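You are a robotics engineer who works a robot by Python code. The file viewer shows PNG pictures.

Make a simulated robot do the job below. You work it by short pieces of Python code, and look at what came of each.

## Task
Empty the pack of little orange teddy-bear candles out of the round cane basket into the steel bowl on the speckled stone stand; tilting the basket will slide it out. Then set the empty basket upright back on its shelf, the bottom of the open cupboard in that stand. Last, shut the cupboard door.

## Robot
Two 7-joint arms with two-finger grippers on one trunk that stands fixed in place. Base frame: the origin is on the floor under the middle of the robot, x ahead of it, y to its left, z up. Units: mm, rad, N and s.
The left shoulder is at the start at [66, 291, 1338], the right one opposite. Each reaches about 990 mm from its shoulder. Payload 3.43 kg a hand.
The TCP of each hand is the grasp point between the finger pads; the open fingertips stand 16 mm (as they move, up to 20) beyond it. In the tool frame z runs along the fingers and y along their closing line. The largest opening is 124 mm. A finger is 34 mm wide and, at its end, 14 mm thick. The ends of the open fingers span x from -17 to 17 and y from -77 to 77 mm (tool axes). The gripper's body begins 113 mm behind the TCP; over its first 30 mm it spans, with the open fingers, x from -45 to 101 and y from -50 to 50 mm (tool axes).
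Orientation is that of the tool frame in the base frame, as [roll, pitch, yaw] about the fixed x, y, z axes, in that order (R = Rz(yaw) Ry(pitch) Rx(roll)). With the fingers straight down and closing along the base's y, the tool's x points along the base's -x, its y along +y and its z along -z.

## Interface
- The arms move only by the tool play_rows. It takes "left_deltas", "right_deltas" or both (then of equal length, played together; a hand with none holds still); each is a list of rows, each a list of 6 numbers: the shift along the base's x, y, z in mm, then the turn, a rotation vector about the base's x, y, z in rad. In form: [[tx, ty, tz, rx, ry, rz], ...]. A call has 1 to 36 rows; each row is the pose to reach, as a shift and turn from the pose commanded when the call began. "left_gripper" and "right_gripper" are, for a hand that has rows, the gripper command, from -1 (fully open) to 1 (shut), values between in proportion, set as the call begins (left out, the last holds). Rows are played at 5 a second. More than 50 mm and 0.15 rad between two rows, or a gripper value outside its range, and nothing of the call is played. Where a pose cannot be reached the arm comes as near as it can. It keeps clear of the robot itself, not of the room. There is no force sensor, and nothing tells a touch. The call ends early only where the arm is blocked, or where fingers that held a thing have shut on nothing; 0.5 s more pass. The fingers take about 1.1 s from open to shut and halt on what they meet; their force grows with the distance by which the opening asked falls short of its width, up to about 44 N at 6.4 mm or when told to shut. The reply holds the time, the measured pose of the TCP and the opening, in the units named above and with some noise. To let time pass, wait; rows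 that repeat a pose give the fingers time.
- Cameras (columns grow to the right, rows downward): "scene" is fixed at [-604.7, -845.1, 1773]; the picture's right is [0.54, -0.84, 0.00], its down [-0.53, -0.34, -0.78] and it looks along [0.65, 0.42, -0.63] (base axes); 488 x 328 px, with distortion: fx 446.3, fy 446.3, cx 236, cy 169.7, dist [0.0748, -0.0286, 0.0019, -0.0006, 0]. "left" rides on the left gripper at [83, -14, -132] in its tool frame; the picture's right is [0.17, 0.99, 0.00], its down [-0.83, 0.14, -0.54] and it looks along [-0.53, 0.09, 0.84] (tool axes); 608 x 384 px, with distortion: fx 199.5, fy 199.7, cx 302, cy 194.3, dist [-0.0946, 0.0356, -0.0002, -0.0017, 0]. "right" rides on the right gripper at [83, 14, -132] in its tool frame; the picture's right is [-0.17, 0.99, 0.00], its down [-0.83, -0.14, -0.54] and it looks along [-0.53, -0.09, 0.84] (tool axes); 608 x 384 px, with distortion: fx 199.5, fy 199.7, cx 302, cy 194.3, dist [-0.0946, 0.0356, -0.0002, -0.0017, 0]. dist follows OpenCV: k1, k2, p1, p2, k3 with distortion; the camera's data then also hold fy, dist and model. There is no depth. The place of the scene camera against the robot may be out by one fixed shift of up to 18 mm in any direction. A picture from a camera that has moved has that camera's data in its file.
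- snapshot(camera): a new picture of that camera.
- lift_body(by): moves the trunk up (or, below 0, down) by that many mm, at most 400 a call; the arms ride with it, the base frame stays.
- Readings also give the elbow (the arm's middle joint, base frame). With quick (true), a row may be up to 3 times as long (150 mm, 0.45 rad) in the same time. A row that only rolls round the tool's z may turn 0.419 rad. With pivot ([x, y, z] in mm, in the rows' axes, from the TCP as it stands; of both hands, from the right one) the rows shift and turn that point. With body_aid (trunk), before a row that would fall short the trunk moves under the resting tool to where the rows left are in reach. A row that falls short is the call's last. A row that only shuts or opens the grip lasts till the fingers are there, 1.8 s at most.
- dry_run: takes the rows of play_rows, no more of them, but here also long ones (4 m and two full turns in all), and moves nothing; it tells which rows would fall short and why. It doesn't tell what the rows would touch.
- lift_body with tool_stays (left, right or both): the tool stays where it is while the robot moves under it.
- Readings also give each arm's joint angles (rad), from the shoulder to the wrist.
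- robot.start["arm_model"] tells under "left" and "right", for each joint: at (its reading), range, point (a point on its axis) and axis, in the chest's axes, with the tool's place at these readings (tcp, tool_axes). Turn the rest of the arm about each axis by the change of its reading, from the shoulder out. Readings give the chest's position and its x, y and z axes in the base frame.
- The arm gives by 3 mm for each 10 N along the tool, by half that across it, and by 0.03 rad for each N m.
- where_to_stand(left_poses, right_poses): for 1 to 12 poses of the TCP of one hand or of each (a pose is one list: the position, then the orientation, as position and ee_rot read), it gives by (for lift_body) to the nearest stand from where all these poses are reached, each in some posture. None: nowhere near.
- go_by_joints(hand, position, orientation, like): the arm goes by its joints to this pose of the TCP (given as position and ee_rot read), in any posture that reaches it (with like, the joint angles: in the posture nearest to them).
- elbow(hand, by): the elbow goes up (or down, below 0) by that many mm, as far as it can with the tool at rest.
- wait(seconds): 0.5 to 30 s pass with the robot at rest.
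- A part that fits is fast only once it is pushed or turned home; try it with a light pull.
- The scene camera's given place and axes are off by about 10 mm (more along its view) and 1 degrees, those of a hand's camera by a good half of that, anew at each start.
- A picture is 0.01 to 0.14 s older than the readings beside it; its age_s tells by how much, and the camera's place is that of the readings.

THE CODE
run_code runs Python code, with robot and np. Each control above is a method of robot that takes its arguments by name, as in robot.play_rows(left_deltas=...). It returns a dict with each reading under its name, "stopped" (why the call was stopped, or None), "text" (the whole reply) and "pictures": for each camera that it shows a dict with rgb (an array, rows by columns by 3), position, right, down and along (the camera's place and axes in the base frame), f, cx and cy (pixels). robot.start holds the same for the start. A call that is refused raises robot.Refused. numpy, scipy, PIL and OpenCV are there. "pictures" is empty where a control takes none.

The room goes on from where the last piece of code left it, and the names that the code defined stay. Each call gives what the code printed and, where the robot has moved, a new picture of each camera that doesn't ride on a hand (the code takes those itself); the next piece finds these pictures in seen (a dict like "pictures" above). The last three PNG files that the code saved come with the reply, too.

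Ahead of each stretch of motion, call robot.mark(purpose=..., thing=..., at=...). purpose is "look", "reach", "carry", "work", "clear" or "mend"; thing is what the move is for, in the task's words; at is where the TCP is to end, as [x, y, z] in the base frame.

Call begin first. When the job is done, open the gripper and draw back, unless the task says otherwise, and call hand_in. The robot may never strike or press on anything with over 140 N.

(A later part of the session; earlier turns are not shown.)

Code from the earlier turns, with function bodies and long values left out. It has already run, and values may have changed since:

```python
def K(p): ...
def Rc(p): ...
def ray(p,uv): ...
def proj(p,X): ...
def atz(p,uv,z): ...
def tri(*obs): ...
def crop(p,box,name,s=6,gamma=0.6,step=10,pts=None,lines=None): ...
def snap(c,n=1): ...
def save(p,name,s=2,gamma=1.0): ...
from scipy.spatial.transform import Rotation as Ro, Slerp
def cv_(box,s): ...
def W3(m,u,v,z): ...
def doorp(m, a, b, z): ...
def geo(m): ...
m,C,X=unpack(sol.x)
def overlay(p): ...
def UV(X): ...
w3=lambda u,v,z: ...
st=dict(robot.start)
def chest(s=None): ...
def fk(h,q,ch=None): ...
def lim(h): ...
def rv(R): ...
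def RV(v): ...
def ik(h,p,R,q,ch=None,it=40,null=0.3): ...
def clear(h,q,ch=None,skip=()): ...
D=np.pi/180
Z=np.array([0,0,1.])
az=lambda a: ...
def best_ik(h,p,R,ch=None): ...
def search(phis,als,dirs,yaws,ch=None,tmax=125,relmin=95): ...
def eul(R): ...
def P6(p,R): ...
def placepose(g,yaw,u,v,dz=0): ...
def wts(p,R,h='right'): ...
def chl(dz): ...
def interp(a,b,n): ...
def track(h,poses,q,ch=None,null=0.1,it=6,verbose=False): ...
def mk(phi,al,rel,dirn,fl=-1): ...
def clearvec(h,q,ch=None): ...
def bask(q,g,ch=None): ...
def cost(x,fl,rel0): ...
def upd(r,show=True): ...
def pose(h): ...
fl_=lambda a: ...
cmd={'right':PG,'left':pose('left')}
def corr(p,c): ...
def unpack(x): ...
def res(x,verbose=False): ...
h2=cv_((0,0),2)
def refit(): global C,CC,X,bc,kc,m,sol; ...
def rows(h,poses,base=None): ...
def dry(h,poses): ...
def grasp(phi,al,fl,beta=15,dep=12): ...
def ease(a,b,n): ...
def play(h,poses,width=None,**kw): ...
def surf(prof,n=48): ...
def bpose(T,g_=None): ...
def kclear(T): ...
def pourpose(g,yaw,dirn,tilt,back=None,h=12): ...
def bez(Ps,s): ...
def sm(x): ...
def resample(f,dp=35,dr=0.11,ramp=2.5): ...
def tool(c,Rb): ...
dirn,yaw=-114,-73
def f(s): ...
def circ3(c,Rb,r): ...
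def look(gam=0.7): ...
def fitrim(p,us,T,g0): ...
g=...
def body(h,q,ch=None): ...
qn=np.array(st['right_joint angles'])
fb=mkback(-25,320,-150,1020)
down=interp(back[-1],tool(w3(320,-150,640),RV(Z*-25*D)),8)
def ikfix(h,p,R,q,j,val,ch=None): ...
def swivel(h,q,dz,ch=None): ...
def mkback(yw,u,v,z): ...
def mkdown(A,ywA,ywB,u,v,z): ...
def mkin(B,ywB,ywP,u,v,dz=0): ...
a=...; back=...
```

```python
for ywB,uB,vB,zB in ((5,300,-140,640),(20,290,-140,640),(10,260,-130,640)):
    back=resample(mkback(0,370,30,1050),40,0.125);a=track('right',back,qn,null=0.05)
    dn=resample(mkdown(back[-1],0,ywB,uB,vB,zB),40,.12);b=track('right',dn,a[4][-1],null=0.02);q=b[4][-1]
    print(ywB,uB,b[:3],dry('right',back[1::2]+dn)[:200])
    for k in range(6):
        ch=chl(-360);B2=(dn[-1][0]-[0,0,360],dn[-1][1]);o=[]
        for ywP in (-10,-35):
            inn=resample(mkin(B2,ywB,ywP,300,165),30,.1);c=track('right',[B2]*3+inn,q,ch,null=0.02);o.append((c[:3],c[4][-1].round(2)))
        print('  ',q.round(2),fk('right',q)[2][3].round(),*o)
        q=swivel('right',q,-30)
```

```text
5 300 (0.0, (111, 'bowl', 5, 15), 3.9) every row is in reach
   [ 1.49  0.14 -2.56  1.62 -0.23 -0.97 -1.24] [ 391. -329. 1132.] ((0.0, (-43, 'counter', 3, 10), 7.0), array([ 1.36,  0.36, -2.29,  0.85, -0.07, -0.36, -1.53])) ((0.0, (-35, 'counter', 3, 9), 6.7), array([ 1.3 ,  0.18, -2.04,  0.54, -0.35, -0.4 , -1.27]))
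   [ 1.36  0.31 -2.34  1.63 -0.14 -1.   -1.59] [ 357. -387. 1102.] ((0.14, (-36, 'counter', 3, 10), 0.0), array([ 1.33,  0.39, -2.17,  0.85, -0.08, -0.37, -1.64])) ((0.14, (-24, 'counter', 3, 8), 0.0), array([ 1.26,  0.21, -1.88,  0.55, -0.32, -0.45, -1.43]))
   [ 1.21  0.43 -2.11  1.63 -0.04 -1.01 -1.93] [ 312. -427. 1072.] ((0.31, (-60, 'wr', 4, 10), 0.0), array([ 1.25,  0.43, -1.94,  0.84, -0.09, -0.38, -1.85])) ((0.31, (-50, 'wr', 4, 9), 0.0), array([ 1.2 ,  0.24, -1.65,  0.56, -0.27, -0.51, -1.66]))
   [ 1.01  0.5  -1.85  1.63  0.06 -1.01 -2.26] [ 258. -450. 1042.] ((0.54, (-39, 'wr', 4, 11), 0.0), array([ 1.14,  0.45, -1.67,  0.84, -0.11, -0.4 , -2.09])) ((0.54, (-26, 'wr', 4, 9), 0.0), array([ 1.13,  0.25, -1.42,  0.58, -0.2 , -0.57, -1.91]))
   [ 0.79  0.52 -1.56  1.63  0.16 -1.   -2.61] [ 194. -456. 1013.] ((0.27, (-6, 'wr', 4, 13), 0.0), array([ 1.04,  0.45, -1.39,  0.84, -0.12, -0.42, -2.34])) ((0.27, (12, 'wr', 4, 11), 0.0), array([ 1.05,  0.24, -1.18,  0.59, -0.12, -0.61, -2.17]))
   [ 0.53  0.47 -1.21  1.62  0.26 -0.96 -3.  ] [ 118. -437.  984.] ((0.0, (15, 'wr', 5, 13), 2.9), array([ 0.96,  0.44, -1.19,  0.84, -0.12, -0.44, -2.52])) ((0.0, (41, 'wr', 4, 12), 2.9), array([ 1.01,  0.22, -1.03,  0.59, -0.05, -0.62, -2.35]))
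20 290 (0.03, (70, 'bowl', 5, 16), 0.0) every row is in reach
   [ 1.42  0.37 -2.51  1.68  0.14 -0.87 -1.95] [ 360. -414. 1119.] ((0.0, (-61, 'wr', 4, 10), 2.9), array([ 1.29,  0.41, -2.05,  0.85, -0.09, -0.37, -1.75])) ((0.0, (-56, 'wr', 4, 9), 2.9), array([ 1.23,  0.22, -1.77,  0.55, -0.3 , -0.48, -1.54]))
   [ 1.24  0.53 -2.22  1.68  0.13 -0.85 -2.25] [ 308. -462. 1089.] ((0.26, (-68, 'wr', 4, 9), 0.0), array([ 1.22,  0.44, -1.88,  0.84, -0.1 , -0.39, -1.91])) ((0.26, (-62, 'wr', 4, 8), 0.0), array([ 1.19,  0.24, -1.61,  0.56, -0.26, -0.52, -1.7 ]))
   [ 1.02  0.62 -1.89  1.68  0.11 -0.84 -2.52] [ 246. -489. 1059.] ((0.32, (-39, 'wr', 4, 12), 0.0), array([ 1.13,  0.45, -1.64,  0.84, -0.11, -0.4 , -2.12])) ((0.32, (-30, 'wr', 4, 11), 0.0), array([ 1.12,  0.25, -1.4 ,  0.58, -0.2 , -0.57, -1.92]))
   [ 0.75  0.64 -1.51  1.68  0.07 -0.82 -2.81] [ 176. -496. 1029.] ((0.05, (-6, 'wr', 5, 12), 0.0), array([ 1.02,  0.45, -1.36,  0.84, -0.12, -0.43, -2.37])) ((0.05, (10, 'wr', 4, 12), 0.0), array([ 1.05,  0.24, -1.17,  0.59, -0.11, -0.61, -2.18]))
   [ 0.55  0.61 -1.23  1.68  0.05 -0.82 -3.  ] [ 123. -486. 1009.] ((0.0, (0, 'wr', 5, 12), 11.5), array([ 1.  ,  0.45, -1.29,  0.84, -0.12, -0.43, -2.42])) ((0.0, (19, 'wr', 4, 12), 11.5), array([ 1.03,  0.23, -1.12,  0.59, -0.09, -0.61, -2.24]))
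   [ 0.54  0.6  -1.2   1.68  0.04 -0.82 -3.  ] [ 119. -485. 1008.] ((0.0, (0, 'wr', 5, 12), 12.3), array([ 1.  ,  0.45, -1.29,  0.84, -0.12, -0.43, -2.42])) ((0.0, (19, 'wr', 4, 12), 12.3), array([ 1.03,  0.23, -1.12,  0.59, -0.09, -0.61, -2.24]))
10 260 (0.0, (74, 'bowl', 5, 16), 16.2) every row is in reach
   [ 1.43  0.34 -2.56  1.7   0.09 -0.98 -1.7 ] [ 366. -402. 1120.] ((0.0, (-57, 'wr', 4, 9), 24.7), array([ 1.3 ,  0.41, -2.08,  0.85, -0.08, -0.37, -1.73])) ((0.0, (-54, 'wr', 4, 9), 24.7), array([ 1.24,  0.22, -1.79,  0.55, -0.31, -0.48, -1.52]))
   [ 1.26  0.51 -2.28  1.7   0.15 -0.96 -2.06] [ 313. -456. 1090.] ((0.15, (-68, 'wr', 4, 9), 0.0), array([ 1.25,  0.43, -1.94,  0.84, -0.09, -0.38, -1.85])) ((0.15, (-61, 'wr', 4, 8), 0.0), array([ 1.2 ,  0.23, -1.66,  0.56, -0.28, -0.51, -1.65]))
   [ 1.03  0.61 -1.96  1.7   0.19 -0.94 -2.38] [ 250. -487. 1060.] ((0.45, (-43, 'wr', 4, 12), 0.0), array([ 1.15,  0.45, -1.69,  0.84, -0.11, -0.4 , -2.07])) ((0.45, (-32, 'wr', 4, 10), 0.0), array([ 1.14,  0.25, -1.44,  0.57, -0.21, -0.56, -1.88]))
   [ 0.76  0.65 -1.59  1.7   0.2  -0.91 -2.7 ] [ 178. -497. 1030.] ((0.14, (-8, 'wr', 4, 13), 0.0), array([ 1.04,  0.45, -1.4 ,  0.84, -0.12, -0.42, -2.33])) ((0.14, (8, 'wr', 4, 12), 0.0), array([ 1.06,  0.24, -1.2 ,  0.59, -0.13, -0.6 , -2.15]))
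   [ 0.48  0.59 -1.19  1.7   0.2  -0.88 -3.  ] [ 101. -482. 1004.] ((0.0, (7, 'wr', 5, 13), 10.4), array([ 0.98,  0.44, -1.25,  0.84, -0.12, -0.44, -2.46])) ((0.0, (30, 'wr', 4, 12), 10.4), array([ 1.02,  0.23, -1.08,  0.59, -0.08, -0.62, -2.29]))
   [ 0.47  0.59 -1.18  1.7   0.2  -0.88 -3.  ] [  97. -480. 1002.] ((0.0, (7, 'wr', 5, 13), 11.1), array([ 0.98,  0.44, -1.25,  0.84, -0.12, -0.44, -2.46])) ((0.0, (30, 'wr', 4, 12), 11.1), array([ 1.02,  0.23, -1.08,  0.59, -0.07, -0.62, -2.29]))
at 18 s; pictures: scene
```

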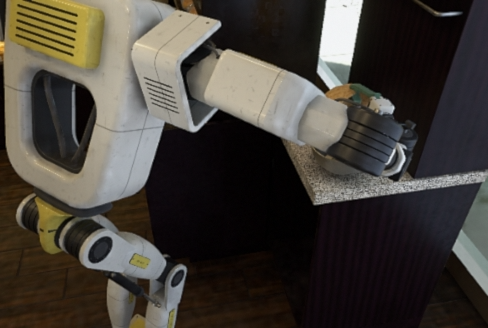

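```python
back=resample(mkback(-10,370,30,1050),40,0.125);a=track('right',back,qn,null=0.05)
for ywB,uB,vB,zB in ((-5,300,-135,640),(-15,290,-135,640),(-15,290,-135,590),(-25,270,-135,640),(-25,270,-135,590),(-35,240,-135,600)):
    dn=resample(mkdown(back[-1],-10,ywB,uB,vB,zB),40,.12);b=track('right',dn,a[4][-1],null=0.02);q=b[4][-1]
    print(ywB,uB,zB,b[:3],q.round(2),fk('right',q)[2][3].round(),dry('right',back[1::2]+dn)[:200])
    q=swivel('right',q,-90)
    for k in range(5):
        q=swivel('right',q,-15)
        ch=chl(-360);B2=(dn[-1][0]-[0,0,360],dn[-1][1]);o=[]
        for ywP,uP in ((-35,310),(-50,270)):
            inn=resample(mkin(B2,ywB,ywP,uP,155),30,.1);c=track('right',[B2]*3+inn,q,ch,null=0.02);o.append((c[:3],c[4][-1].round(2)))
        print('  ',q.round(2),fk('right',q)[2][3].round(),*o)
```

```text
0.59, -1.93])) ((0.45, (-14, 'wr', 4, 7), 0.0), array([ 1.11,  0.19, -1.27,  0.48, -0.2 , -0.67, -1.82]))
   [ 0.89  0.46 -1.66  1.58  0.1  -1.1  -2.31] [ 227. -434. 1017.] ((0.54, (6, 'wr', 4, 9), 0.0), array([ 1.08,  0.22, -1.26,  0.58, -0.14, -0.61, -2.08])) ((0.46, (9, 'wr', 4, 7), 0.0), array([ 1.07,  0.18, -1.14,  0.5 , -0.13, -0.7 , -1.97]))
   [ 0.78  0.46 -1.53  1.58  0.2  -1.09 -2.52] [ 197. -433. 1003.] ((0.42, (27, 'wr', 4, 10), 0.0), array([ 1.04,  0.21, -1.14,  0.58, -0.09, -0.62, -2.22])) ((0.42, (33, 'wr', 4, 10), 0.0), array([ 1.04,  0.17, -1.04,  0.5 , -0.07, -0.71, -2.11]))
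   [ 0.66  0.44 -1.38  1.57  0.3  -1.07 -2.75] [ 161. -425.  988.] ((0.18, (48, 'wr', 4, 11), 0.0), array([ 1.01,  0.2 , -1.03,  0.59, -0.04, -0.63, -2.35])) ((0.18, (56, 'wr', 4, 11), 0.0), array([ 1.01,  0.15, -0.94,  0.51,  0.  , -0.71, -2.24]))
   [ 0.53  0.38 -1.2   1.57  0.4  -1.03 -3.  ] [ 119. -408.  973.] ((0.0, (63, 'wr', 4, 12), 0.8), array([ 0.99,  0.18, -0.95,  0.59, -0.01, -0.63, -2.45])) ((0.0, (71, 'wr', 4, 12), 0.8), array([ 1.  ,  0.14, -0.87,  0.51,  0.05, -0.71, -2.33]))
-15 290 640 (0.04, (102, 'panel', 12, 0), 0.0) [ 1.49 -0.02 -2.52  1.5  -0.7  -0.91 -0.52] [ 393. -263. 1133.] every row is in reach
   [ 1.    0.4  -1.75  1.55 -0.12 -1.19 -1.86] [ 264. -412. 1029.] ((0.53, (-13, 'wr', 4, 9), 0.0), array([ 1.15,  0.22, -1.47,  0.57, -0.22, -0.57, -1.85])) ((0.44, (-13, 'wr', 4, 8), 0.0), array([ 1.13,  0.18, -1.33,  0.47, -0.24, -0.65, -1.75]))
   [ 0.91  0.42 -1.65  1.55  0.04 -1.19 -2.1 ] [ 236. -417. 1014.] ((0.54, (8, 'wr', 4, 9), 0.0), array([ 1.09,  0.22, -1.3 ,  0.58, -0.16, -0.6 , -2.03])) ((0.46, (9, 'wr', 4, 8), 0.0), array([ 1.08,  0.18, -1.18,  0.49, -0.15, -0.69, -1.93]))
   [ 0.8   0.41 -1.54  1.54  0.21 -1.18 -2.36] [ 205. -416.  999.] ((0.55, (33, 'wr', 4, 10), 0.0), array([ 1.04,  0.21, -1.14,  0.58, -0.09, -0.62, -2.22])) ((0.47, (38, 'wr', 4, 6), 0.0), array([ 1.04,  0.17, -1.04,  0.5 , -0.06, -0.71, -2.11]))
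   [ 0.69  0.39 -1.42  1.53  0.38 -1.16 -2.63] [ 171. -407.  985.] ((0.34, (56, 'wr', 4, 12), 0.0), array([ 1.  ,  0.19, -1.01,  0.59, -0.03, -0.63, -2.38])) ((0.34, (63, 'wr', 4, 12), 0.0), array([ 1.01,  0.15, -0.92,  0.51,  0.01, -0.71, -2.26]))
   [ 0.56  0.33 -1.25  1.52  0.54 -1.11 -2.93] [ 131. -388.  970.] ((0.04, (75, 'wr', 4, 13), 0.0), array([ 0.97,  0.17, -0.91,  0.59,  0.02, -0.63, -2.5 ])) ((0.04, (83, 'wr', 4, 13), 0.0), array([ 0.99,  0.13, -0.82,  0.5 ,  0.08, -0.71, -2.39]))
-15 290 590 (0.0, (102, 'panel', 12, 0), 0.0) [ 1.39 -0.04 -2.56  1.31 -0.55 -0.86 -0.66] [ 369. -258. 1099.] every row is in reach
   [ 0.83  0.35 -1.62  1.35  0.16 -1.06 -2.23] [ 214. -391.  995.] ((0.55, (25, 'wr', 4, 10), 0.0), array([ 1.07,  0.22, -1.23,  0.58, -0.13, -0.62, -2.12])) ((0.47, (29, 'wr', 4, 10), 0.0), array([ 1.06,  0.18, -1.11,  0.5 , -0.11, -0.7 , -2.02]))
   [ 0.71  0.33 -1.46  1.34  0.3  -1.03 -2.5 ] [ 179. -386.  981.] ((0.47, (49, 'wr', 4, 11), 0.0), array([ 1.02,  0.2 , -1.07,  0.59, -0.06, -0.63, -2.3 ])) ((0.47, (56, 'wr', 4, 11), 0.0), array([ 1.02,  0.16, -0.97,  0.51, -0.02, -0.71, -2.2 ]))
   [ 0.57  0.28 -1.25  1.32  0.44 -0.98 -2.81] [ 135. -369.  966.] ((0.15, (73, 'wr', 4, 13), 0.0), array([ 0.98,  0.18, -0.93,  0.59,  0.  , -0.63, -2.47])) ((0.15, (82, 'wr', 4, 12), 0.0), array([ 0.99,  0.13, -0.84,  0.5 ,  0.07, -0.71, -2.37]))
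   [ 0.48  0.23 -1.11  1.32  0.51 -0.93 -3.  ] [ 106. -351.  958.] ((0.0, (76, 'door', 12, 13), 0.3), array([ 0.97,  0.17, -0.88,  0.59,  0.03, -0.63, -2.54])) ((0.0, (89, 'fl', 13, 16), 0.3), array([ 0.98,  0.12, -0.79,  0.5 ,  0.1 , -0.7 , -2.43]))
   [ 0.48  0.23 -1.1   1.32  0.51 -0.92 -3.  ] [ 105. -350.  958.] ((0.0, (76, 'door', 12, 13), 0.3), array([ 0.97,  0.17, -0.88,  0.59,  0.03, -0.63, -2.54])) ((0.0, (89, 'fl', 13, 16), 0.3), array([ 0.98,  0.12, -0.79,  0.5 ,  0.1 , -0.7 , -2.43]))
-25 270 640 (0.03, (102, 'panel', 12, 0), 0.0) [ 1.48 -0.06 -2.5   1.45 -0.85 -0.86 -0.26] [ 390. -248. 1130.] every row is in reach
   [ 0.99  0.37 -1.71  1.52 -0.28 -1.26 -1.6 ] [ 265. -402. 1025.] ((0.52, (-11, 'wr', 4, 9), 0.0), array([ 1.18,  0.22, -1.58,  0.56, -0.25, -0.55, -1.73])) ((0.42, (-12, 'wr', 4, 9), 0.0), array([ 1.16,  0.18, -1.42,  0.46, -0.29, -0.63, -1.64]))
   [ 0.89  0.39 -1.62  1.53 -0.02 -1.28 -1.92] [ 235. -408. 1010.] ((0.54, (12, 'wr', 4, 10), 0.0), array([ 1.1 ,  0.22, -1.34,  0.57, -0.17, -0.6 , -2.  ])) ((0.46, (14, 'wr', 4, 8), 0.0), array([ 1.09,  0.18, -1.21,  0.49, -0.17, -0.68, -1.9 ]))
   [ 0.79  0.38 -1.53  1.52  0.24 -1.27 -2.25] [ 204. -406.  996.] ((0.55, (42, 'wr', 4, 11), 0.0), array([ 1.04,  0.21, -1.13,  0.58, -0.09, -0.63, -2.24])) ((0.47, (46, 'wr', 4, 5), 0.0), array([ 1.04,  0.17, -1.02,  0.51, -0.05, -0.71, -2.13]))
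   [ 0.69  0.35 -1.42  1.5   0.48 -1.23 -2.57] [ 171. -394.  981.] ((0.44, (67, 'wr', 4, 13), 0.0), array([ 0.99,  0.19, -0.97,  0.59, -0.01, -0.63, -2.42])) ((0.44, (75, 'wr', 4, 12), 0.0), array([ 1.  ,  0.14, -0.88,  0.51,  0.04, -0.71, -2.32]))
   [ 0.57  0.29 -1.27  1.48  0.68 -1.17 -2.89] [ 133. -372.  966.] ((0.08, (76, 'door', 12, 12), 0.0), array([ 0.96,  0.16, -0.87,  0.59,  0.03, -0.63, -2.55])) ((0.08, (89, 'fl', 13, 16), 0.0), array([ 0.98,  0.12, -0.78,  0.5 ,  0.1 , -0.7 , -2.44]))
-25 270 590 (0.02, (102, 'panel', 12, 0), 0.0) [ 1.37 -0.08 -2.54  1.26 -0.7  -0.82 -0.41] [ 365. -243. 1097.] every row is in reach
   [ 0.82  0.32 -1.59  1.33  0.15 -1.14 -2.09] [ 212. -382.  992.] ((0.55, (31, 'wr', 4, 11), 0.0), array([ 1.07,  0.22, -1.23,  0.58, -0.13, -0.61, -2.12])) ((0.47, (36, 'wr', 4, 10), 0.0), array([ 1.06,  0.18, -1.11,  0.5 , -0.11, -0.7 , -2.02]))
   [ 0.7   0.3  -1.45  1.31  0.35 -1.11 -2.39] [ 178. -375.  977.] ((0.55, (56, 'wr', 4, 12), 0.0), array([ 1.02,  0.2 , -1.06,  0.59, -0.05, -0.63, -2.32])) ((0.47, (63, 'wr', 4, 12), 0.0), array([ 1.02,  0.16, -0.96,  0.51, -0.01, -0.71, -2.22]))
   [ 0.57  0.24 -1.25  1.29  0.54 -1.04 -2.74] [ 134. -354.  963.] ((0.23, (76, 'door', 12, 12), 0.0), array([ 0.97,  0.17, -0.9 ,  0.59,  0.02, -0.63, -2.51])) ((0.23, (88, 'wr', 4, 13), 0.0), array([ 0.99,  0.13, -0.81,  0.5 ,  0.08, -0.71, -2.4 ]))
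   [ 0.46  0.17 -1.07  1.27  0.64 -0.96 -3.  ] [  99. -328.  955.] ((0.0, (76, 'door', 12, 12), 0.2), array([ 0.95,  0.16, -0.83,  0.59,  0.05, -0.63, -2.59])) ((0.0, (89, 'fl', 13, 16), 0.2), array([ 0.97,  0.11, -0.75,  0.5 ,  0.13, -0.7 , -2.49]))
   [ 0.46  0.17 -1.06  1.27  0.64 -0.95 -3.  ] [  98. -327.  955.] ((0.0, (76, 'door', 12, 12), 0.3), array([ 0.95,  0.16, -0.83,  0.59,  0.05, -0.63, -2.59])) ((0.0, (89, 'fl', 13, 16), 0.3), array([ 0.97,  0.11, -0.75,  0.5 ,  0.13, -0.7 , -2.49]))
-35 240 600 (0.01, (103, 'panel', 12, 0), 0.0) [ 1.39 -0.09 -2.53  1.28 -0.85 -0.79 -0.15] [ 368. -238. 1102.] every row is in reach
   [ 0.84  0.34 -1.59  1.37  0.04 -1.25 -1.84] [ 219. -389.  997.] ((0.54, (24, 'wr', 4, 11), 0.0), array([ 1.1 ,  0.22, -1.32,  0.58, -0.17, -0.6 , -2.01])) ((0.46, (29, 'wr', 4, 11), 0.0), array([ 1.09,  0.18, -1.19,  0.49, -0.16, -0.69, -1.92]))
   [ 0.73  0.32 -1.48  1.36  0.32 -1.23 -2.19] [ 185. -383.  982.] ((0.55, (53, 'wr', 4, 12), 0.0), array([ 1.03,  0.21, -1.1 ,  0.59, -0.07, -0.63, -2.27])) ((0.47, (60, 'wr', 4, 12), 0.0), array([ 1.03,  0.16, -0.99,  0.51, -0.03, -0.71, -2.17]))
   [ 0.61  0.27 -1.34  1.33  0.57 -1.17 -2.55] [ 148. -365.  968.] ((0.45, (76, 'door', 12, 13), 0.0), array([ 0.98,  0.18, -0.93,  0.59,  0.  , -0.63, -2.47])) ((0.45, (86, 'wr', 4, 13), 0.0), array([ 0.99,  0.13, -0.84,  0.5 ,  0.07, -0.71, -2.37]))
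   [ 0.44  0.15 -1.05  1.29  0.79 -1.02 -3.  ] [  93. -320.  954.] ((0.0, (76, 'door', 12, 13), 0.4), array([ 0.95,  0.15, -0.8 ,  0.59,  0.07, -0.63, -2.64])) ((0.0, (89, 'fl', 13, 16), 0.4), array([ 0.97,  0.1 , -0.72,  0.49,  0.15, -0.69, -2.53]))
   [ 0.44  0.14 -1.04  1.29  0.8  -1.01 -3.  ] [  92. -319.  953.] ((0.0, (76, 'door', 12, 13), 0.5), array([ 0.95,  0.15, -0.8 ,  0.59,  0.07, -0.63, -2.64])) ((0.0, (89, 'fl', 13, 16), 0.5), array([ 0.97,  0.1 , -0.72,  0.49,  0.15, -0.69, -2.53]))
at 18 s; pictures: scene
```

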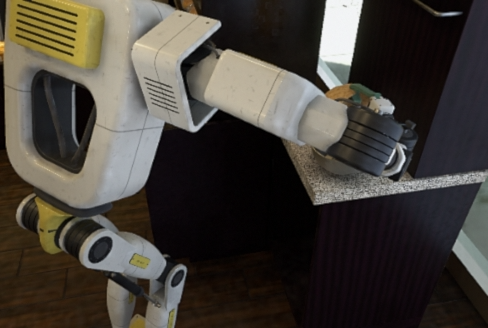

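```python
from scipy.interpolate import CubicSpline,PchipInterpolator
c0=bpose(cmd['right'])[0]
kn=np.array([c0,c0-az(dirn)*95+[0,0,25],w3(345,25,1075),w3(335,-110,1020),w3(305,-140,880),w3(280,-135,600)])
tk=np.r_[0,np.cumsum(np.linalg.norm(np.diff(kn,axis=0),axis=1))];tk/=tk[-1];sp=CubicSpline(tk,kn,bc_type='natural')
ti=PchipInterpolator(tk,[112,70,14,0,0,0]);yi=PchipInterpolator(tk,[yaw,yaw+8,-30,-15,-15,-18])
fb=lambda s:tool(sp(s),RV(np.cross(Z,az(dirn))*ti(s)*D)@RV(Z*yi(s)*D))
ret=resample(fb,42,.125);a=track('right',ret,qn,null=0.03)
for T,qq in zip(ret,a[4]):print(T[0].round(),qq.round(2),clear('right',qq),kclear(T),fk('right',qq)[2][3].round())
print(len(ret),dry('right',ret))
```

```text
[ 517. -500. 1142.] [ 2.15  1.69 -2.38  1.76  0.55  0.77 -0.06] (72, 'upper', 12) (31, 'bowl') [  47. -676. 1311.]
[ 523. -486. 1146.] [ 2.11  1.72 -2.25  1.83  0.34  0.71 -0.16] (77, 'upper', 12) (28, 'bowl') [  36. -675. 1314.]
[ 531. -463. 1151.] [ 2.09  1.74 -2.08  1.92  0.09  0.59 -0.27] (87, 'upper', 12) (24, 'bowl') [  31. -675. 1318.]
[ 539. -440. 1155.] [ 2.08  1.73 -1.97  2.   -0.09  0.45 -0.33] (99, 'upper', 12) (22, 'bowl') [  37. -676. 1322.]
[ 547. -417. 1158.] [ 2.1   1.7  -1.88  2.07 -0.24  0.32 -0.36] (112, 'upper', 12) (21, 'bowl') [  50. -677. 1326.]
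[ 555. -393. 1159.] [ 2.11  1.64 -1.82  2.13 -0.38  0.18 -0.36] (126, 'upper', 12) (22, 'bowl') [  73. -677. 1331.]
[ 564. -370. 1158.] [ 2.14  1.56 -1.77  2.17 -0.51  0.06 -0.35] (120, 'uh', 12) (25, 'bowl') [ 103. -675. 1337.]
[ 572. -347. 1155.] [ 2.16  1.46 -1.73  2.2  -0.63 -0.06 -0.31] (120, 'uh', 12) (29, 'bowl') [ 140. -670. 1346.]
[ 579. -326. 1150.] [ 2.18  1.36 -1.72  2.21 -0.74 -0.15 -0.29] (125, 'uh', 12) (33, 'bowl') [ 178. -660. 1355.]
[ 584. -307. 1144.] [ 2.21  1.25 -1.71  2.22 -0.85 -0.23 -0.26] (134, 'uh', 12) (38, 'bowl') [ 215. -646. 1366.]
[ 589. -288. 1136.] [ 2.22  1.14 -1.72  2.22 -0.94 -0.29 -0.24] (147, 'uh', 12) (44, 'bowl') [ 251. -628. 1377.]
[ 591. -272. 1128.] [ 2.24  1.04 -1.73  2.21 -1.02 -0.34 -0.23] (150, 'uh', 5) (50, 'bowl') [ 284. -606. 1389.]
[ 593. -256. 1119.] [ 2.25  0.93 -1.75  2.2  -1.1  -0.37 -0.22] (131, 'uh', 4) (56, 'bowl') [ 314. -582. 1399.]
[ 594. -240. 1109.] [ 2.26  0.83 -1.78  2.18 -1.16 -0.39 -0.22] (117, 'uh', 4) (64, 'bowl') [ 340. -555. 1409.]
[ 593. -225. 1099.] [ 2.27  0.74 -1.81  2.16 -1.21 -0.4  -0.23] (114, 'uh', 4) (71, 'bowl') [ 363. -526. 1417.]
[ 590. -210. 1089.] [ 2.28  0.64 -1.84  2.13 -1.26 -0.4  -0.24] (121, 'uh', 4) (80, 'bowl') [ 382. -496. 1424.]
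[ 582. -190. 1077.] [ 2.28  0.54 -1.87  2.12 -1.3  -0.39 -0.25] (125, 'panel', 12) (91, 'bowl') [ 401. -461. 1430.]
[ 561. -165. 1063.] [ 2.29  0.42 -1.9   2.13 -1.34 -0.39 -0.22] (111, 'panel', 12) (102, 'counter') [ 417. -420. 1436.]
[ 530. -143. 1049.] [ 2.29  0.31 -1.93  2.18 -1.37 -0.38 -0.15] (108, 'panel', 12) (96, 'counter') [ 428. -379. 1440.]
[ 497. -127. 1032.] [ 2.29  0.2  -1.96  2.23 -1.39 -0.37 -0.07] (113, 'panel', 12) (89, 'counter') [ 436. -340. 1441.]
[ 465. -113. 1011.] [ 2.27  0.1  -2.    2.27 -1.4  -0.39  0.05] (123, 'panel', 12) (85, 'counter') [ 441. -299. 1434.]
[ 441. -105.  980.] [ 2.22  0.   -2.06  2.28 -1.4  -0.46  0.16] (134, 'panel', 12) (76, 'counter') [ 444. -264. 1414.]
[ 427. -104.  942.] [ 2.15 -0.06 -2.15  2.25 -1.38 -0.54  0.22] (143, 'panel', 12) (63, 'counter') [ 447. -241. 1384.]
[ 420. -107.  902.] [ 2.07 -0.09 -2.23  2.2  -1.35 -0.63  0.22] (150, 'panel', 12) (54, 'counter') [ 448. -232. 1350.]
[ 416. -112.  862.] [ 1.98 -0.09 -2.3   2.13 -1.31 -0.71  0.18] (156, 'panel', 12) (50, 'counter') [ 448. -231. 1315.]
[ 413. -116.  821.] [ 1.89 -0.09 -2.36  2.04 -1.26 -0.79  0.11] (161, 'panel', 12) (49, 'counter') [ 444. -236. 1279.]
[ 411. -119.  781.] [ 1.8  -0.07 -2.4   1.95 -1.18 -0.85  0.01] (140, 'door', 12) (65, 'counter') [ 438. -243. 1245.]
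[ 410. -123.  740.] [ 1.72 -0.05 -2.43  1.84 -1.09 -0.89 -0.11] (124, 'door', 12) (96, 'counter') [ 430. -252. 1212.]
[ 408. -125.  700.] [ 1.63 -0.03 -2.46  1.73 -0.97 -0.92 -0.24] (117, 'door', 12) (117, 'door') [ 419. -259. 1182.]
[ 407. -127.  659.] [ 1.55 -0.02 -2.49  1.61 -0.84 -0.92 -0.37] (118, 'door', 12) (120, 'door') [ 405. -262. 1154.]
[ 407. -129.  619.] [ 1.47 -0.03 -2.52  1.47 -0.72 -0.9  -0.48] (119, 'door', 12) (123, 'door') [ 389. -261. 1127.]
[ 407. -131.  594.] [ 1.42 -0.03 -2.53  1.38 -0.65 -0.89 -0.55] (120, 'door', 12) (125, 'door') [ 377. -261. 1109.]
[ 406. -131.  586.] [ 1.39 -0.02 -2.51  1.35 -0.62 -0.89 -0.6 ] (120, 'door', 12) (125, 'door') [ 371. -265. 1102.]
33 every row is in reach
at 18 s; pictures: scene
```

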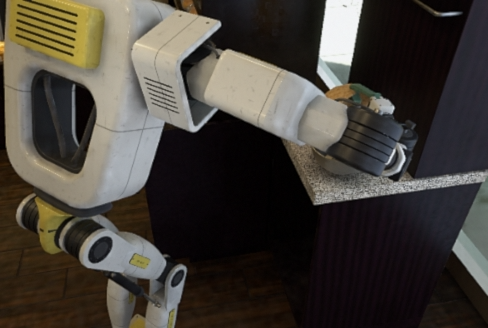

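```python
robot.mark(purpose='carry',thing='empty basket to the bottom of the cupboard',at=fl_(tool(w3(270,155,183),RV(Z*-45*D))[0]))
r=play('right',ret)
R6=snap('right',6);S6=snap('scene',4);L6=snap('left',4)
p=corr(R6,CC[1]);crop(p,(0,0,608,384),'a.png',3,0.45,step=0,lines=[proj(p,circ3(*bpose(pose('right')),m['kr']))])
save(S6,'b.png',3,0.55);save(L6,'c.png',2,0.5)
```

```text
clock: 25.1
left_position: [382.1, 373.8, 1291.4]
left_ee_rot: [3.141, 0.0, 3.141]
left_width: 123.8
left_joint angles: [0.223, 2.342, 0.7, 2.201, -1.339, 0.824, 2.662]
left_elbow: [145.2, 553.0, 1609.8]
right_position: [407.5, -132.4, 587.9]
right_ee_rot: [2.823, -0.364, 0.567]
right_width: 6.7
right_joint angles: [1.302, 0.134, -2.281, 1.37, -0.536, -0.997, -0.929]
right_elbow: [351.3, -321.1, 1077.3]
right joints allow a turn about the tool's z of: [5.585, -2.443]
trunk travel left (down, up): [-490.0, 101.0]
chest position: [48.6, -0.0, 1345.4]
chest axes: [[0.9148, 0.0, -0.4039], [0.0001, 1.0, 0.0], [0.4039, 0.0, 0.9148]]
stopped None err [ 1.1 -1.5  1.8] [0.003 0.    0.004]
at 25 s; pictures: scene, a.png, b.png, c.png
```

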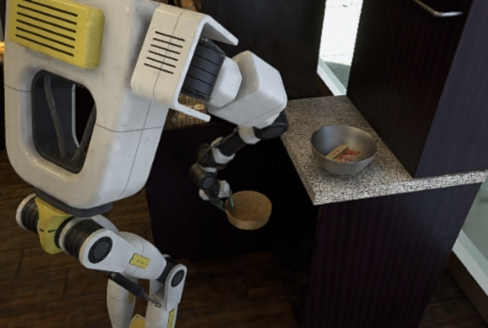

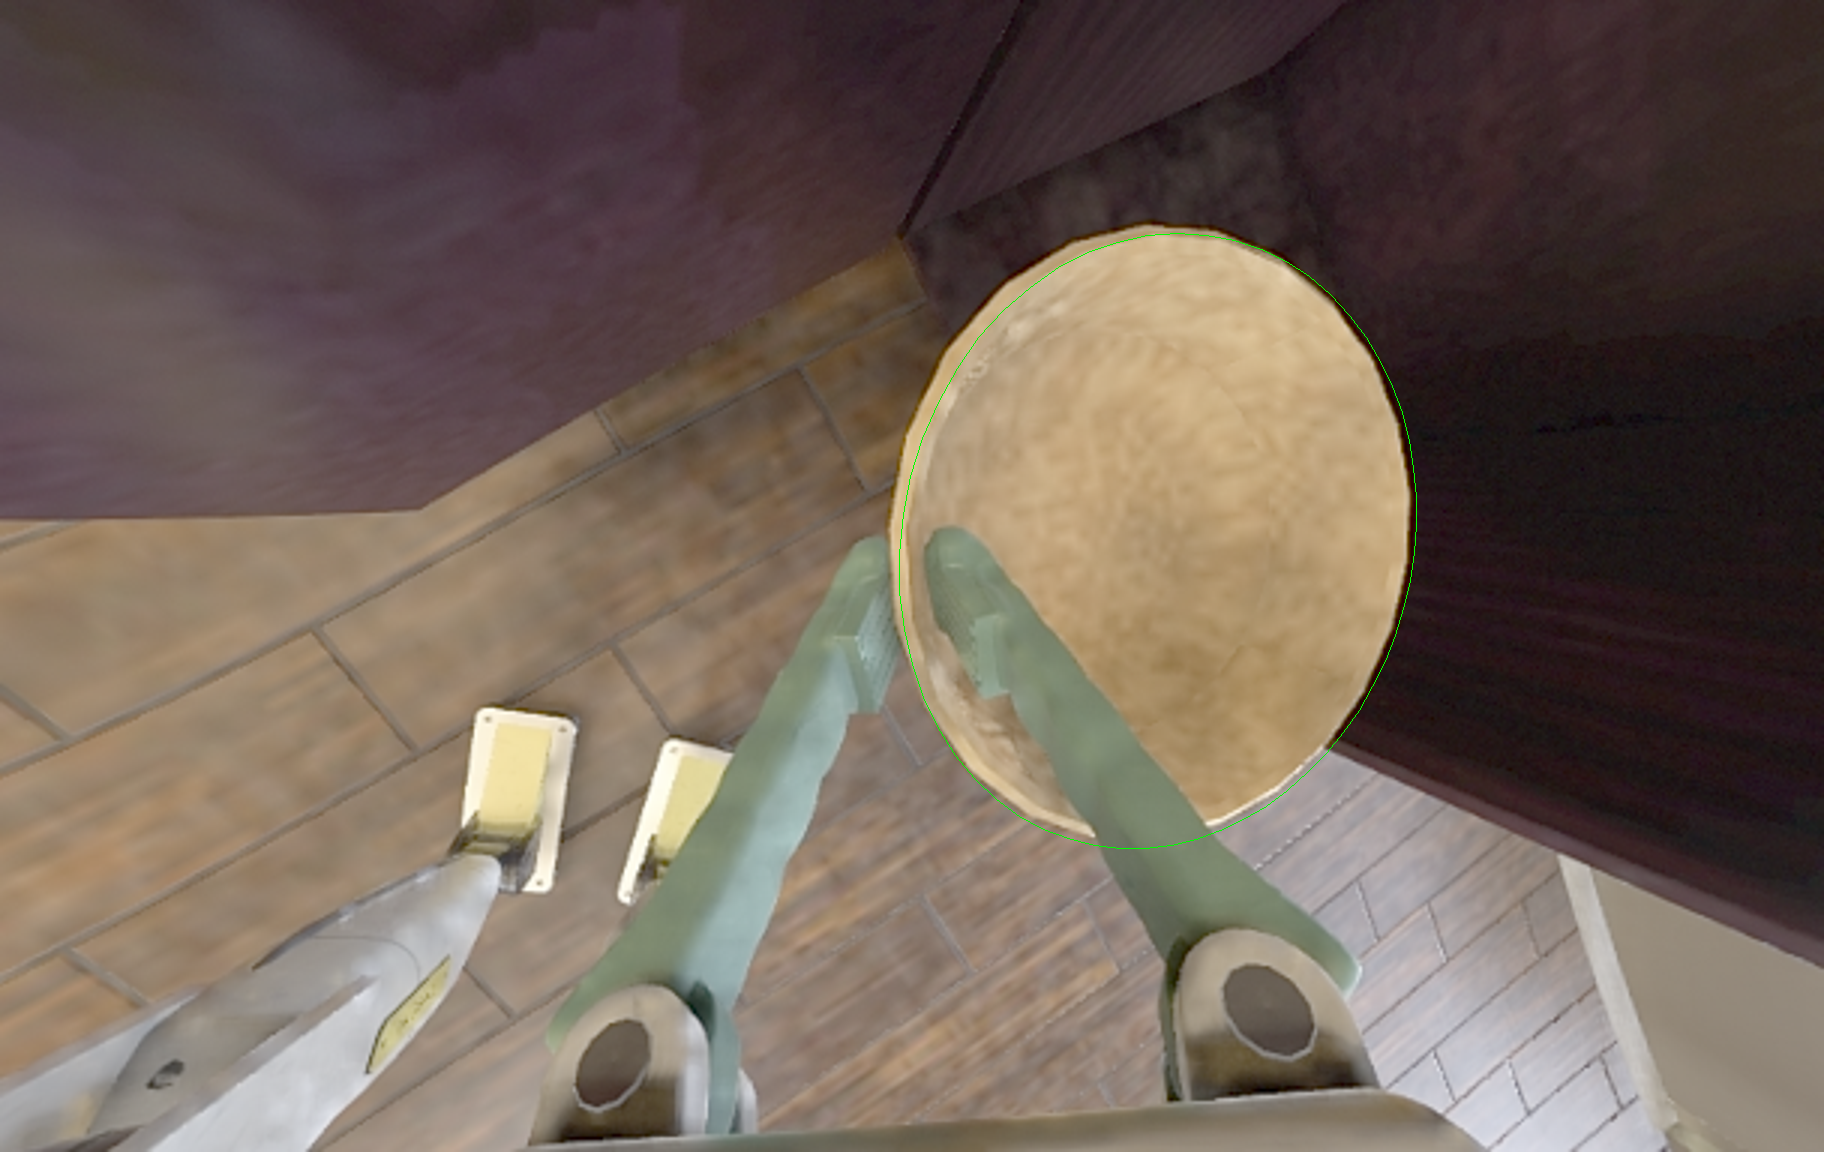

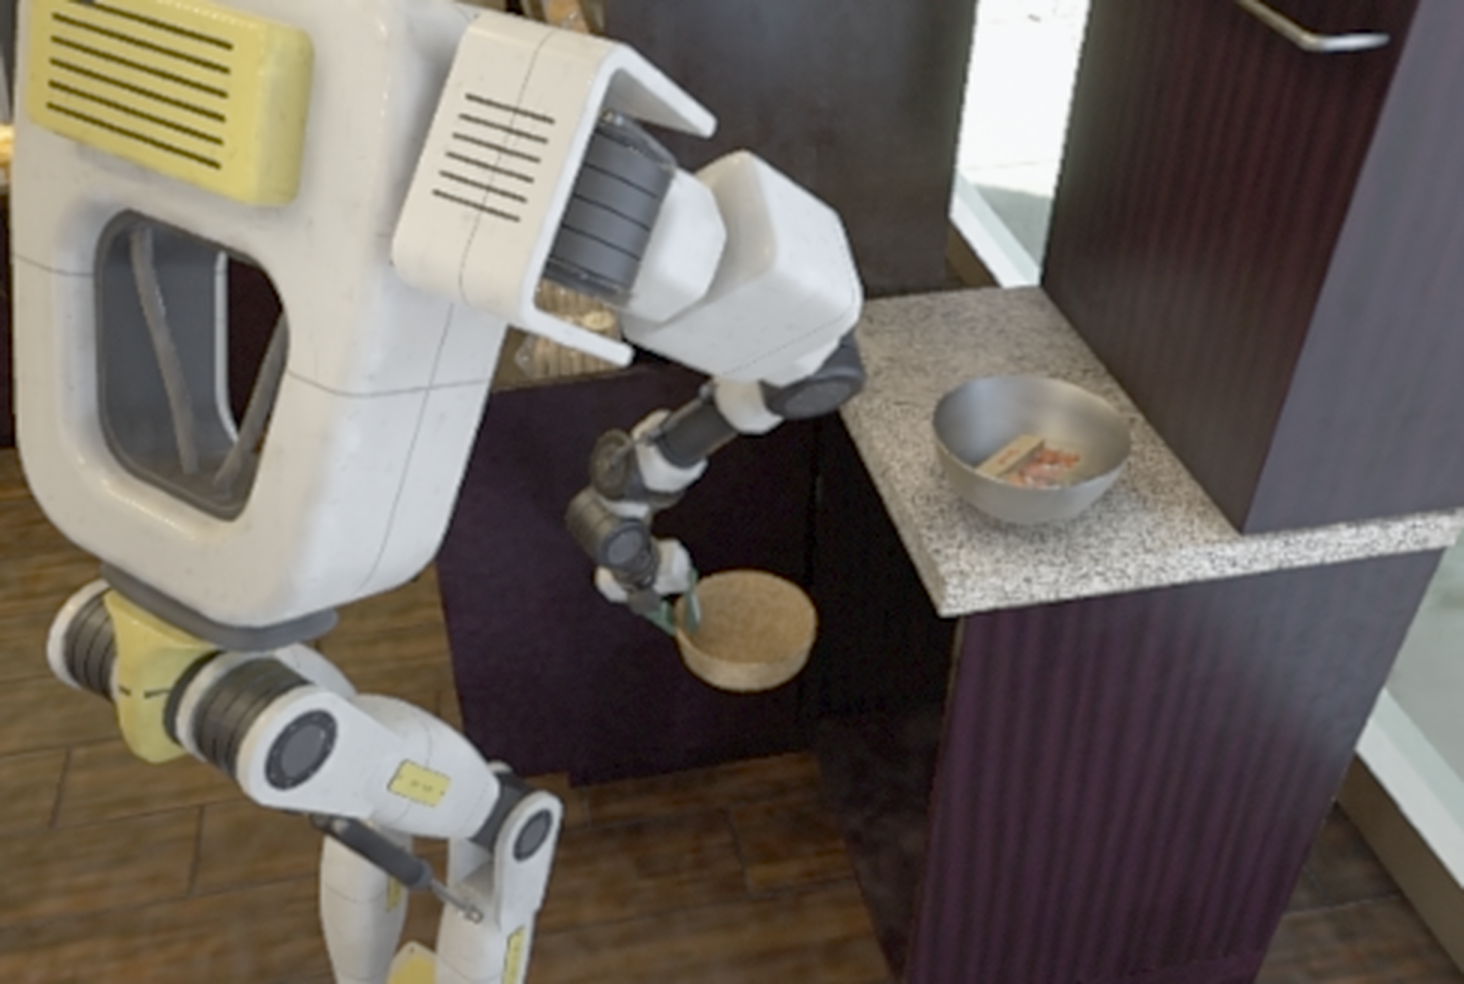

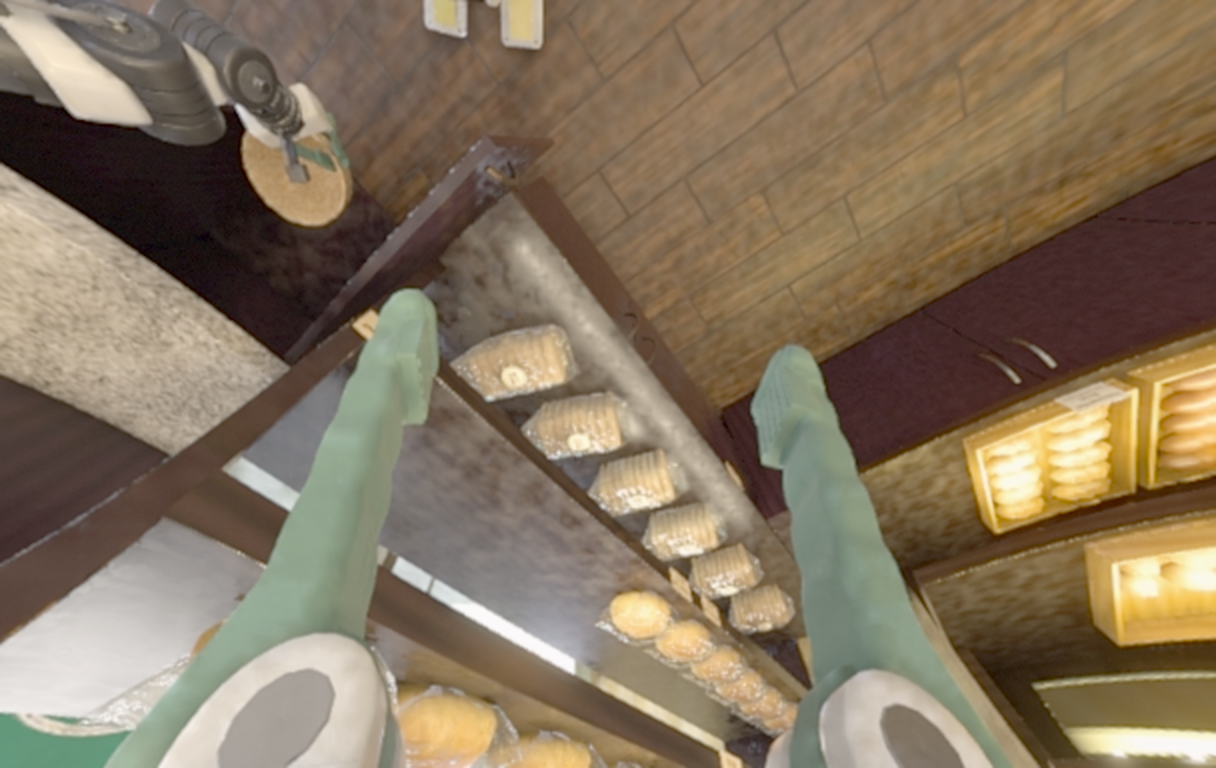

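```python
def aty(p,uv,y):
    o,d=ray(p,uv);return (o+d*(y-o[1])/d[1]).round()
s3=cv_((0,0),3)
for n,uv in (('knee',(533,832)),('hip pitch',(303,748)),('hip back',(85,640))):print(n,[aty(C['S'],s3(uv)[0],y) for y in (-170,-200,-230)])
p6=corr(R6,CC[1])
print('left ankle',tri((p6,s3((480,862))[0]),(C['R1'],h2((318,458))[0])),'left hock',tri((p6,s3((167,1075))[0]),(C['R1'],h2((253,481))[0])))
q=np.array(st['right_joint angles'])
for k in range(8):
    q=swivel('right',q,-14);print(q.round(2),fk('right',q)[2][3].round(),clear('right',q))
r=upd(robot.elbow(hand='right',by=-106))
```

```text
knee [array([  59., -170.,  561.]), array([  30., -200.,  614.]), array([   1., -230.,  667.])]
hip pitch [array([-181., -170.,  933.]), array([-200., -200.,  970.]), array([-218., -230., 1007.])]
hip back [array([-307., -170., 1160.]), array([-320., -200., 1187.]), array([-333., -230., 1214.])]
left ankle (array([-21.9,  92.8, 107.6]), [0.6, 0.6]) left hock (array([  9.1, 123.4, 366.7]), [19.8, 19.8])
[ 1.24  0.2  -2.16  1.38 -0.46 -1.04 -1.12] [ 335. -342. 1064.] (82, 'bowl', 4)
[ 1.17  0.26 -2.05  1.39 -0.36 -1.08 -1.33] [ 315. -363. 1050.] (77, 'bowl', 4)
[ 1.09  0.31 -1.94  1.4  -0.24 -1.11 -1.54] [ 292. -379. 1036.] (80, 'bowl', 4)
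[ 1.    0.34 -1.83  1.4  -0.1  -1.12 -1.77] [ 267. -391. 1022.] (91, 'bowl', 4)
[ 0.91  0.36 -1.72  1.4   0.05 -1.13 -2.  ] [ 239. -397. 1008.] (105, 'counter', 4)
[ 0.81  0.36 -1.6   1.4   0.19 -1.11 -2.24] [ 209. -398.  995.] (114, 'counter', 4)
[ 0.7   0.35 -1.46  1.39  0.34 -1.09 -2.5 ] [ 176. -392.  981.] (119, 'door', 12)
[ 0.57  0.3  -1.28  1.38  0.48 -1.03 -2.79] [ 136. -375.  967.] (119, 'door', 12)
clock: 27.8
left_position: [382.2, 373.7, 1291.2]
left_ee_rot: [3.141, 0.0, 3.141]
left_width: 123.8
left_joint angles: [0.223, 2.342, 0.7, 2.201, -1.339, 0.824, 2.662]
left_elbow: [145.2, 553.0, 1609.8]
right_position: [407.9, -132.2, 588.2]
right_ee_rot: [2.82, -0.366, 0.566]
right_width: 6.7
right_joint angles: [0.658, 0.333, -1.395, 1.386, 0.396, -1.07, -2.601]
right_elbow: [158.3, -386.0, 973.1]
trunk travel left (down, up): [-490.0, 101.0]
chest position: [48.7, -0.0, 1345.5]
chest axes: [[0.9148, 0.0, -0.4038], [0.0, 1.0, 0.0], [0.4038, 0.0, 0.9148]]
at 28 s; pictures: scene
```

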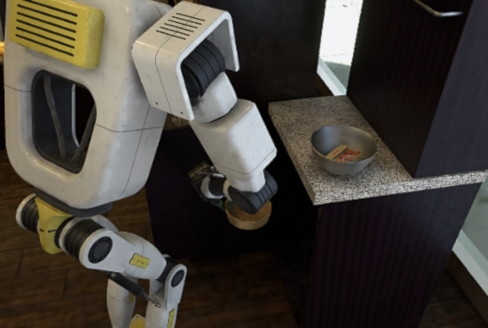

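```python
g=fitrim(p6,s3((1150,224),(1070,242),(1000,286),(940,358),(905,440),(890,530),(905,660),(960,770),(1040,828),(1240,822),(1330,745),(1390,640),(1411,510),(1385,380),(1310,280),(1230,232)),(np.array([407.5,-132.4,587.9]),Ro.from_euler('xyz',[2.823,-0.364,0.567]).as_matrix()),g)
q=np.array(st['right_joint angles'])
for u,v,z,yw in ((275,0,600,-33),(275,30,610,-38),(275,60,630,-40)):
    B2=tool(w3(u,v,z),RV(Z*yw*D));pa=ease(cmd['right'],B2,8);a=track('right',pa,q,null=0.03);qq=a[4][-1];print(a[:3],qq.round(2),fk('right',qq)[2][3:6].round().tolist(),dry('right',pa))
    for dz in (-100,-200,-280,-350):
        qq=ik('right',B2[0]+[0,0,dz],B2[1],qq,chl(dz),it=8,null=0.03)[0];print('  ',dz,qq.round(2),clear('right',qq,chl(dz)),fk('right',qq,chl(dz))[2][3:6].round().tolist())
    inn=resample(mkin((B2[0]+[0,0,dz],B2[1]),yw,-40,275,155),30,.1);c=track('right',inn,qq,chl(dz),null=0.03);print('  in',c[:3],c[4][-1].round(2))
```

```text
shift [2.  4.1 1.2] rot deg [-0.7  1.8] res [-0.3  0.1  0.4  0.4 -0.  -0.4 -0.5  0.6 -0.1  0.3 -0.5  0.1  0.   0.4 -0.6  0.2  0.2  0.5  0.3]
(0.42, (96, 'counter', 12, 7), 0.0) [ 0.72  0.33 -1.13  1.19  0.18 -1.   -2.42] [[193.0, -389.0, 986.0], [351.0, -224.0, 829.0], [408.0, -177.0, 797.0]] every row is in reach
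   -100 [ 0.73  0.36 -1.16  1.24  0.21 -1.02 -2.41] (88, 'counter', 4) [[202.0, -398.0, 885.0], [352.0, -225.0, 728.0], [408.0, -177.0, 697.0]]
   -200 [ 0.75  0.38 -1.2   1.29  0.25 -1.04 -2.4 ] (83, 'counter', 4) [[213.0, -407.0, 785.0], [352.0, -227.0, 627.0], [408.0, -177.0, 597.0]]
   -280 [ 0.76  0.4  -1.23  1.32  0.28 -1.06 -2.39] (93, 'wr', 4) [[222.0, -413.0, 705.0], [353.0, -227.0, 547.0], [408.0, -177.0, 517.0]]
   -350 [ 0.77  0.42 -1.26  1.35  0.31 -1.07 -2.39] (83, 'wr', 4) [[231.0, -419.0, 635.0], [353.0, -228.0, 476.0], [408.0, -177.0, 447.0]]
  in (0.54, (61, 'wr', 4, 5), 0.0) [ 0.97  0.21 -1.04  0.58  0.03 -0.62 -2.29]
(0.42, (66, 'counter', 12, 7), 0.0) [ 0.74  0.31 -1.04  1.14  0.14 -1.03 -2.4 ] [[203.0, -382.0, 988.0], [381.0, -232.0, 839.0], [440.0, -188.0, 807.0]] every row is in reach
   -100 [ 0.75  0.34 -1.07  1.2   0.17 -1.05 -2.39] (84, 'counter', 4) [[211.0, -393.0, 887.0], [381.0, -233.0, 737.0], [440.0, -188.0, 707.0]]
   -200 [ 0.76  0.37 -1.1   1.26  0.2  -1.07 -2.38] (80, 'counter', 4) [[220.0, -402.0, 786.0], [382.0, -234.0, 636.0], [440.0, -188.0, 607.0]]
   -280 [ 0.77  0.39 -1.13  1.3   0.22 -1.09 -2.37] (90, 'wr', 4) [[229.0, -410.0, 706.0], [383.0, -236.0, 556.0], [440.0, -188.0, 527.0]]
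   -350 [ 0.78  0.41 -1.16  1.33  0.25 -1.1  -2.36] (80, 'wr', 4) [[236.0, -416.0, 636.0], [383.0, -237.0, 485.0], [440.0, -188.0, 457.0]]
  in (0.54, (64, 'wr', 4, 4), 0.0) [ 0.96  0.21 -1.03  0.58  0.04 -0.62 -2.31]
(0.42, (36, 'counter', 12, 7), 0.0) [ 0.76  0.33 -0.96  1.16  0.09 -1.05 -2.41] [[210.0, -390.0, 993.0], [405.0, -248.0, 856.0], [467.0, -205.0, 827.0]] every row is in reach
   -100 [ 0.76  0.36 -0.99  1.22  0.11 -1.08 -2.39] (75, 'counter', 4) [[218.0, -400.0, 891.0], [406.0, -250.0, 755.0], [467.0, -205.0, 727.0]]
   -200 [ 0.77  0.39 -1.02  1.28  0.14 -1.1  -2.38] (70, 'counter', 4) [[226.0, -410.0, 790.0], [407.0, -251.0, 654.0], [467.0, -205.0, 627.0]]
   -280 [ 0.78  0.41 -1.04  1.32  0.16 -1.12 -2.37] (81, 'wr', 4) [[233.0, -418.0, 710.0], [407.0, -252.0, 574.0], [467.0, -205.0, 547.0]]
   -350 [ 0.78  0.43 -1.07  1.36  0.18 -1.13 -2.36] (71, 'wr', 4) [[240.0, -425.0, 641.0], [408.0, -253.0, 503.0], [467.0, -205.0, 477.0]]
  in (0.54, (63, 'wr', 4, 3), 0.0) [ 0.96  0.21 -1.02  0.58  0.04 -0.62 -2.32]
at 28 s; pictures: scene
```

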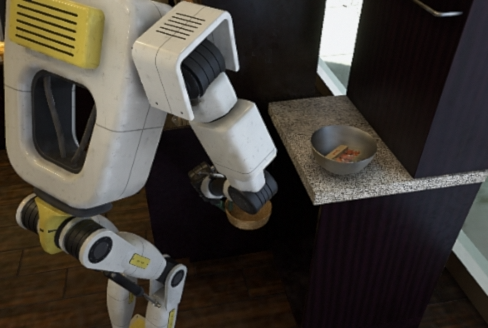

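```python
B2=tool(w3(275,30,610),RV(Z*-38*D))
r=play('right',ease(cmd['right'],B2,7))
q=np.array(st['right_joint angles']);qq=q;cs=[]
for dz in (-100,-160,-220):
    qq=ik('right',B2[0]+[0,0,dz],B2[1],qq,chl(dz),it=8,null=0.03)[0];cs.append(clear('right',qq,chl(dz)))
print(cs)
R7=snap('right',4)
if min(cs)[0]>45:
    r=upd(robot.lift_body(by=-220))
    R8=snap('right',4);L8=snap('left',4);S8=snap('scene',3)
    save(R8,'a.png',3,0.45);save(L8,'b.png',3,0.5);save(S8,'c.png',3,0.55)
```

```text
clock: 29.7
left_position: [381.9, 373.7, 1291.3]
left_ee_rot: [3.141, 0.0, 3.141]
left_width: 123.8
left_joint angles: [0.222, 2.342, 0.7, 2.201, -1.339, 0.824, 2.662]
left_elbow: [145.2, 553.0, 1609.8]
right_position: [545.9, -249.2, 594.7]
right_ee_rot: [2.8, -0.391, 0.226]
right_width: 6.7
right_joint angles: [0.724, 0.291, -0.998, 1.133, 0.18, -1.014, -2.478]
right_elbow: [198.3, -376.1, 985.1]
right joints allow a turn about the tool's z of: [2.443, -2.443]
trunk travel left (down, up): [-490.0, 101.0]
chest position: [48.3, -0.1, 1345.9]
chest axes: [[0.9152, 0.0, -0.403], [0.0, 1.0, 0.0001], [0.403, -0.0001, 0.9152]]
stopped None err [ 1.4 -1.6  0.7] [-0.003  0.001  0.004]
[(93, 'counter', 4), (85, 'counter', 4), (93, 'counter', 4)]
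clock: 32.9
left_position: [379.8, 372.4, 1072.0]
left_ee_rot: [3.137, 0.002, -3.138]
left_width: 123.8
left_joint angles: [0.635, 2.356, 0.569, 2.335, -1.223, 0.874, 2.745]
left_elbow: [138.9, 549.2, 1405.1]
right_position: [546.2, -247.7, 375.1]
right_ee_rot: [2.803, -0.396, 0.225]
right_width: 6.7
right_joint angles: [1.103, 0.431, -1.382, 1.258, -0.072, -1.075, -1.908]
right_elbow: [273.5, -422.2, 800.7]
trunk travel left (down, up): [-270.0, 321.0]
chest position: [91.0, 0.2, 1132.5]
chest axes: [[0.7986, 0.0001, -0.6018], [0.0, 1.0, 0.0001], [0.6018, -0.0001, 0.7986]]
at 33 s; pictures: scene, a.png, b.png, c.png
```

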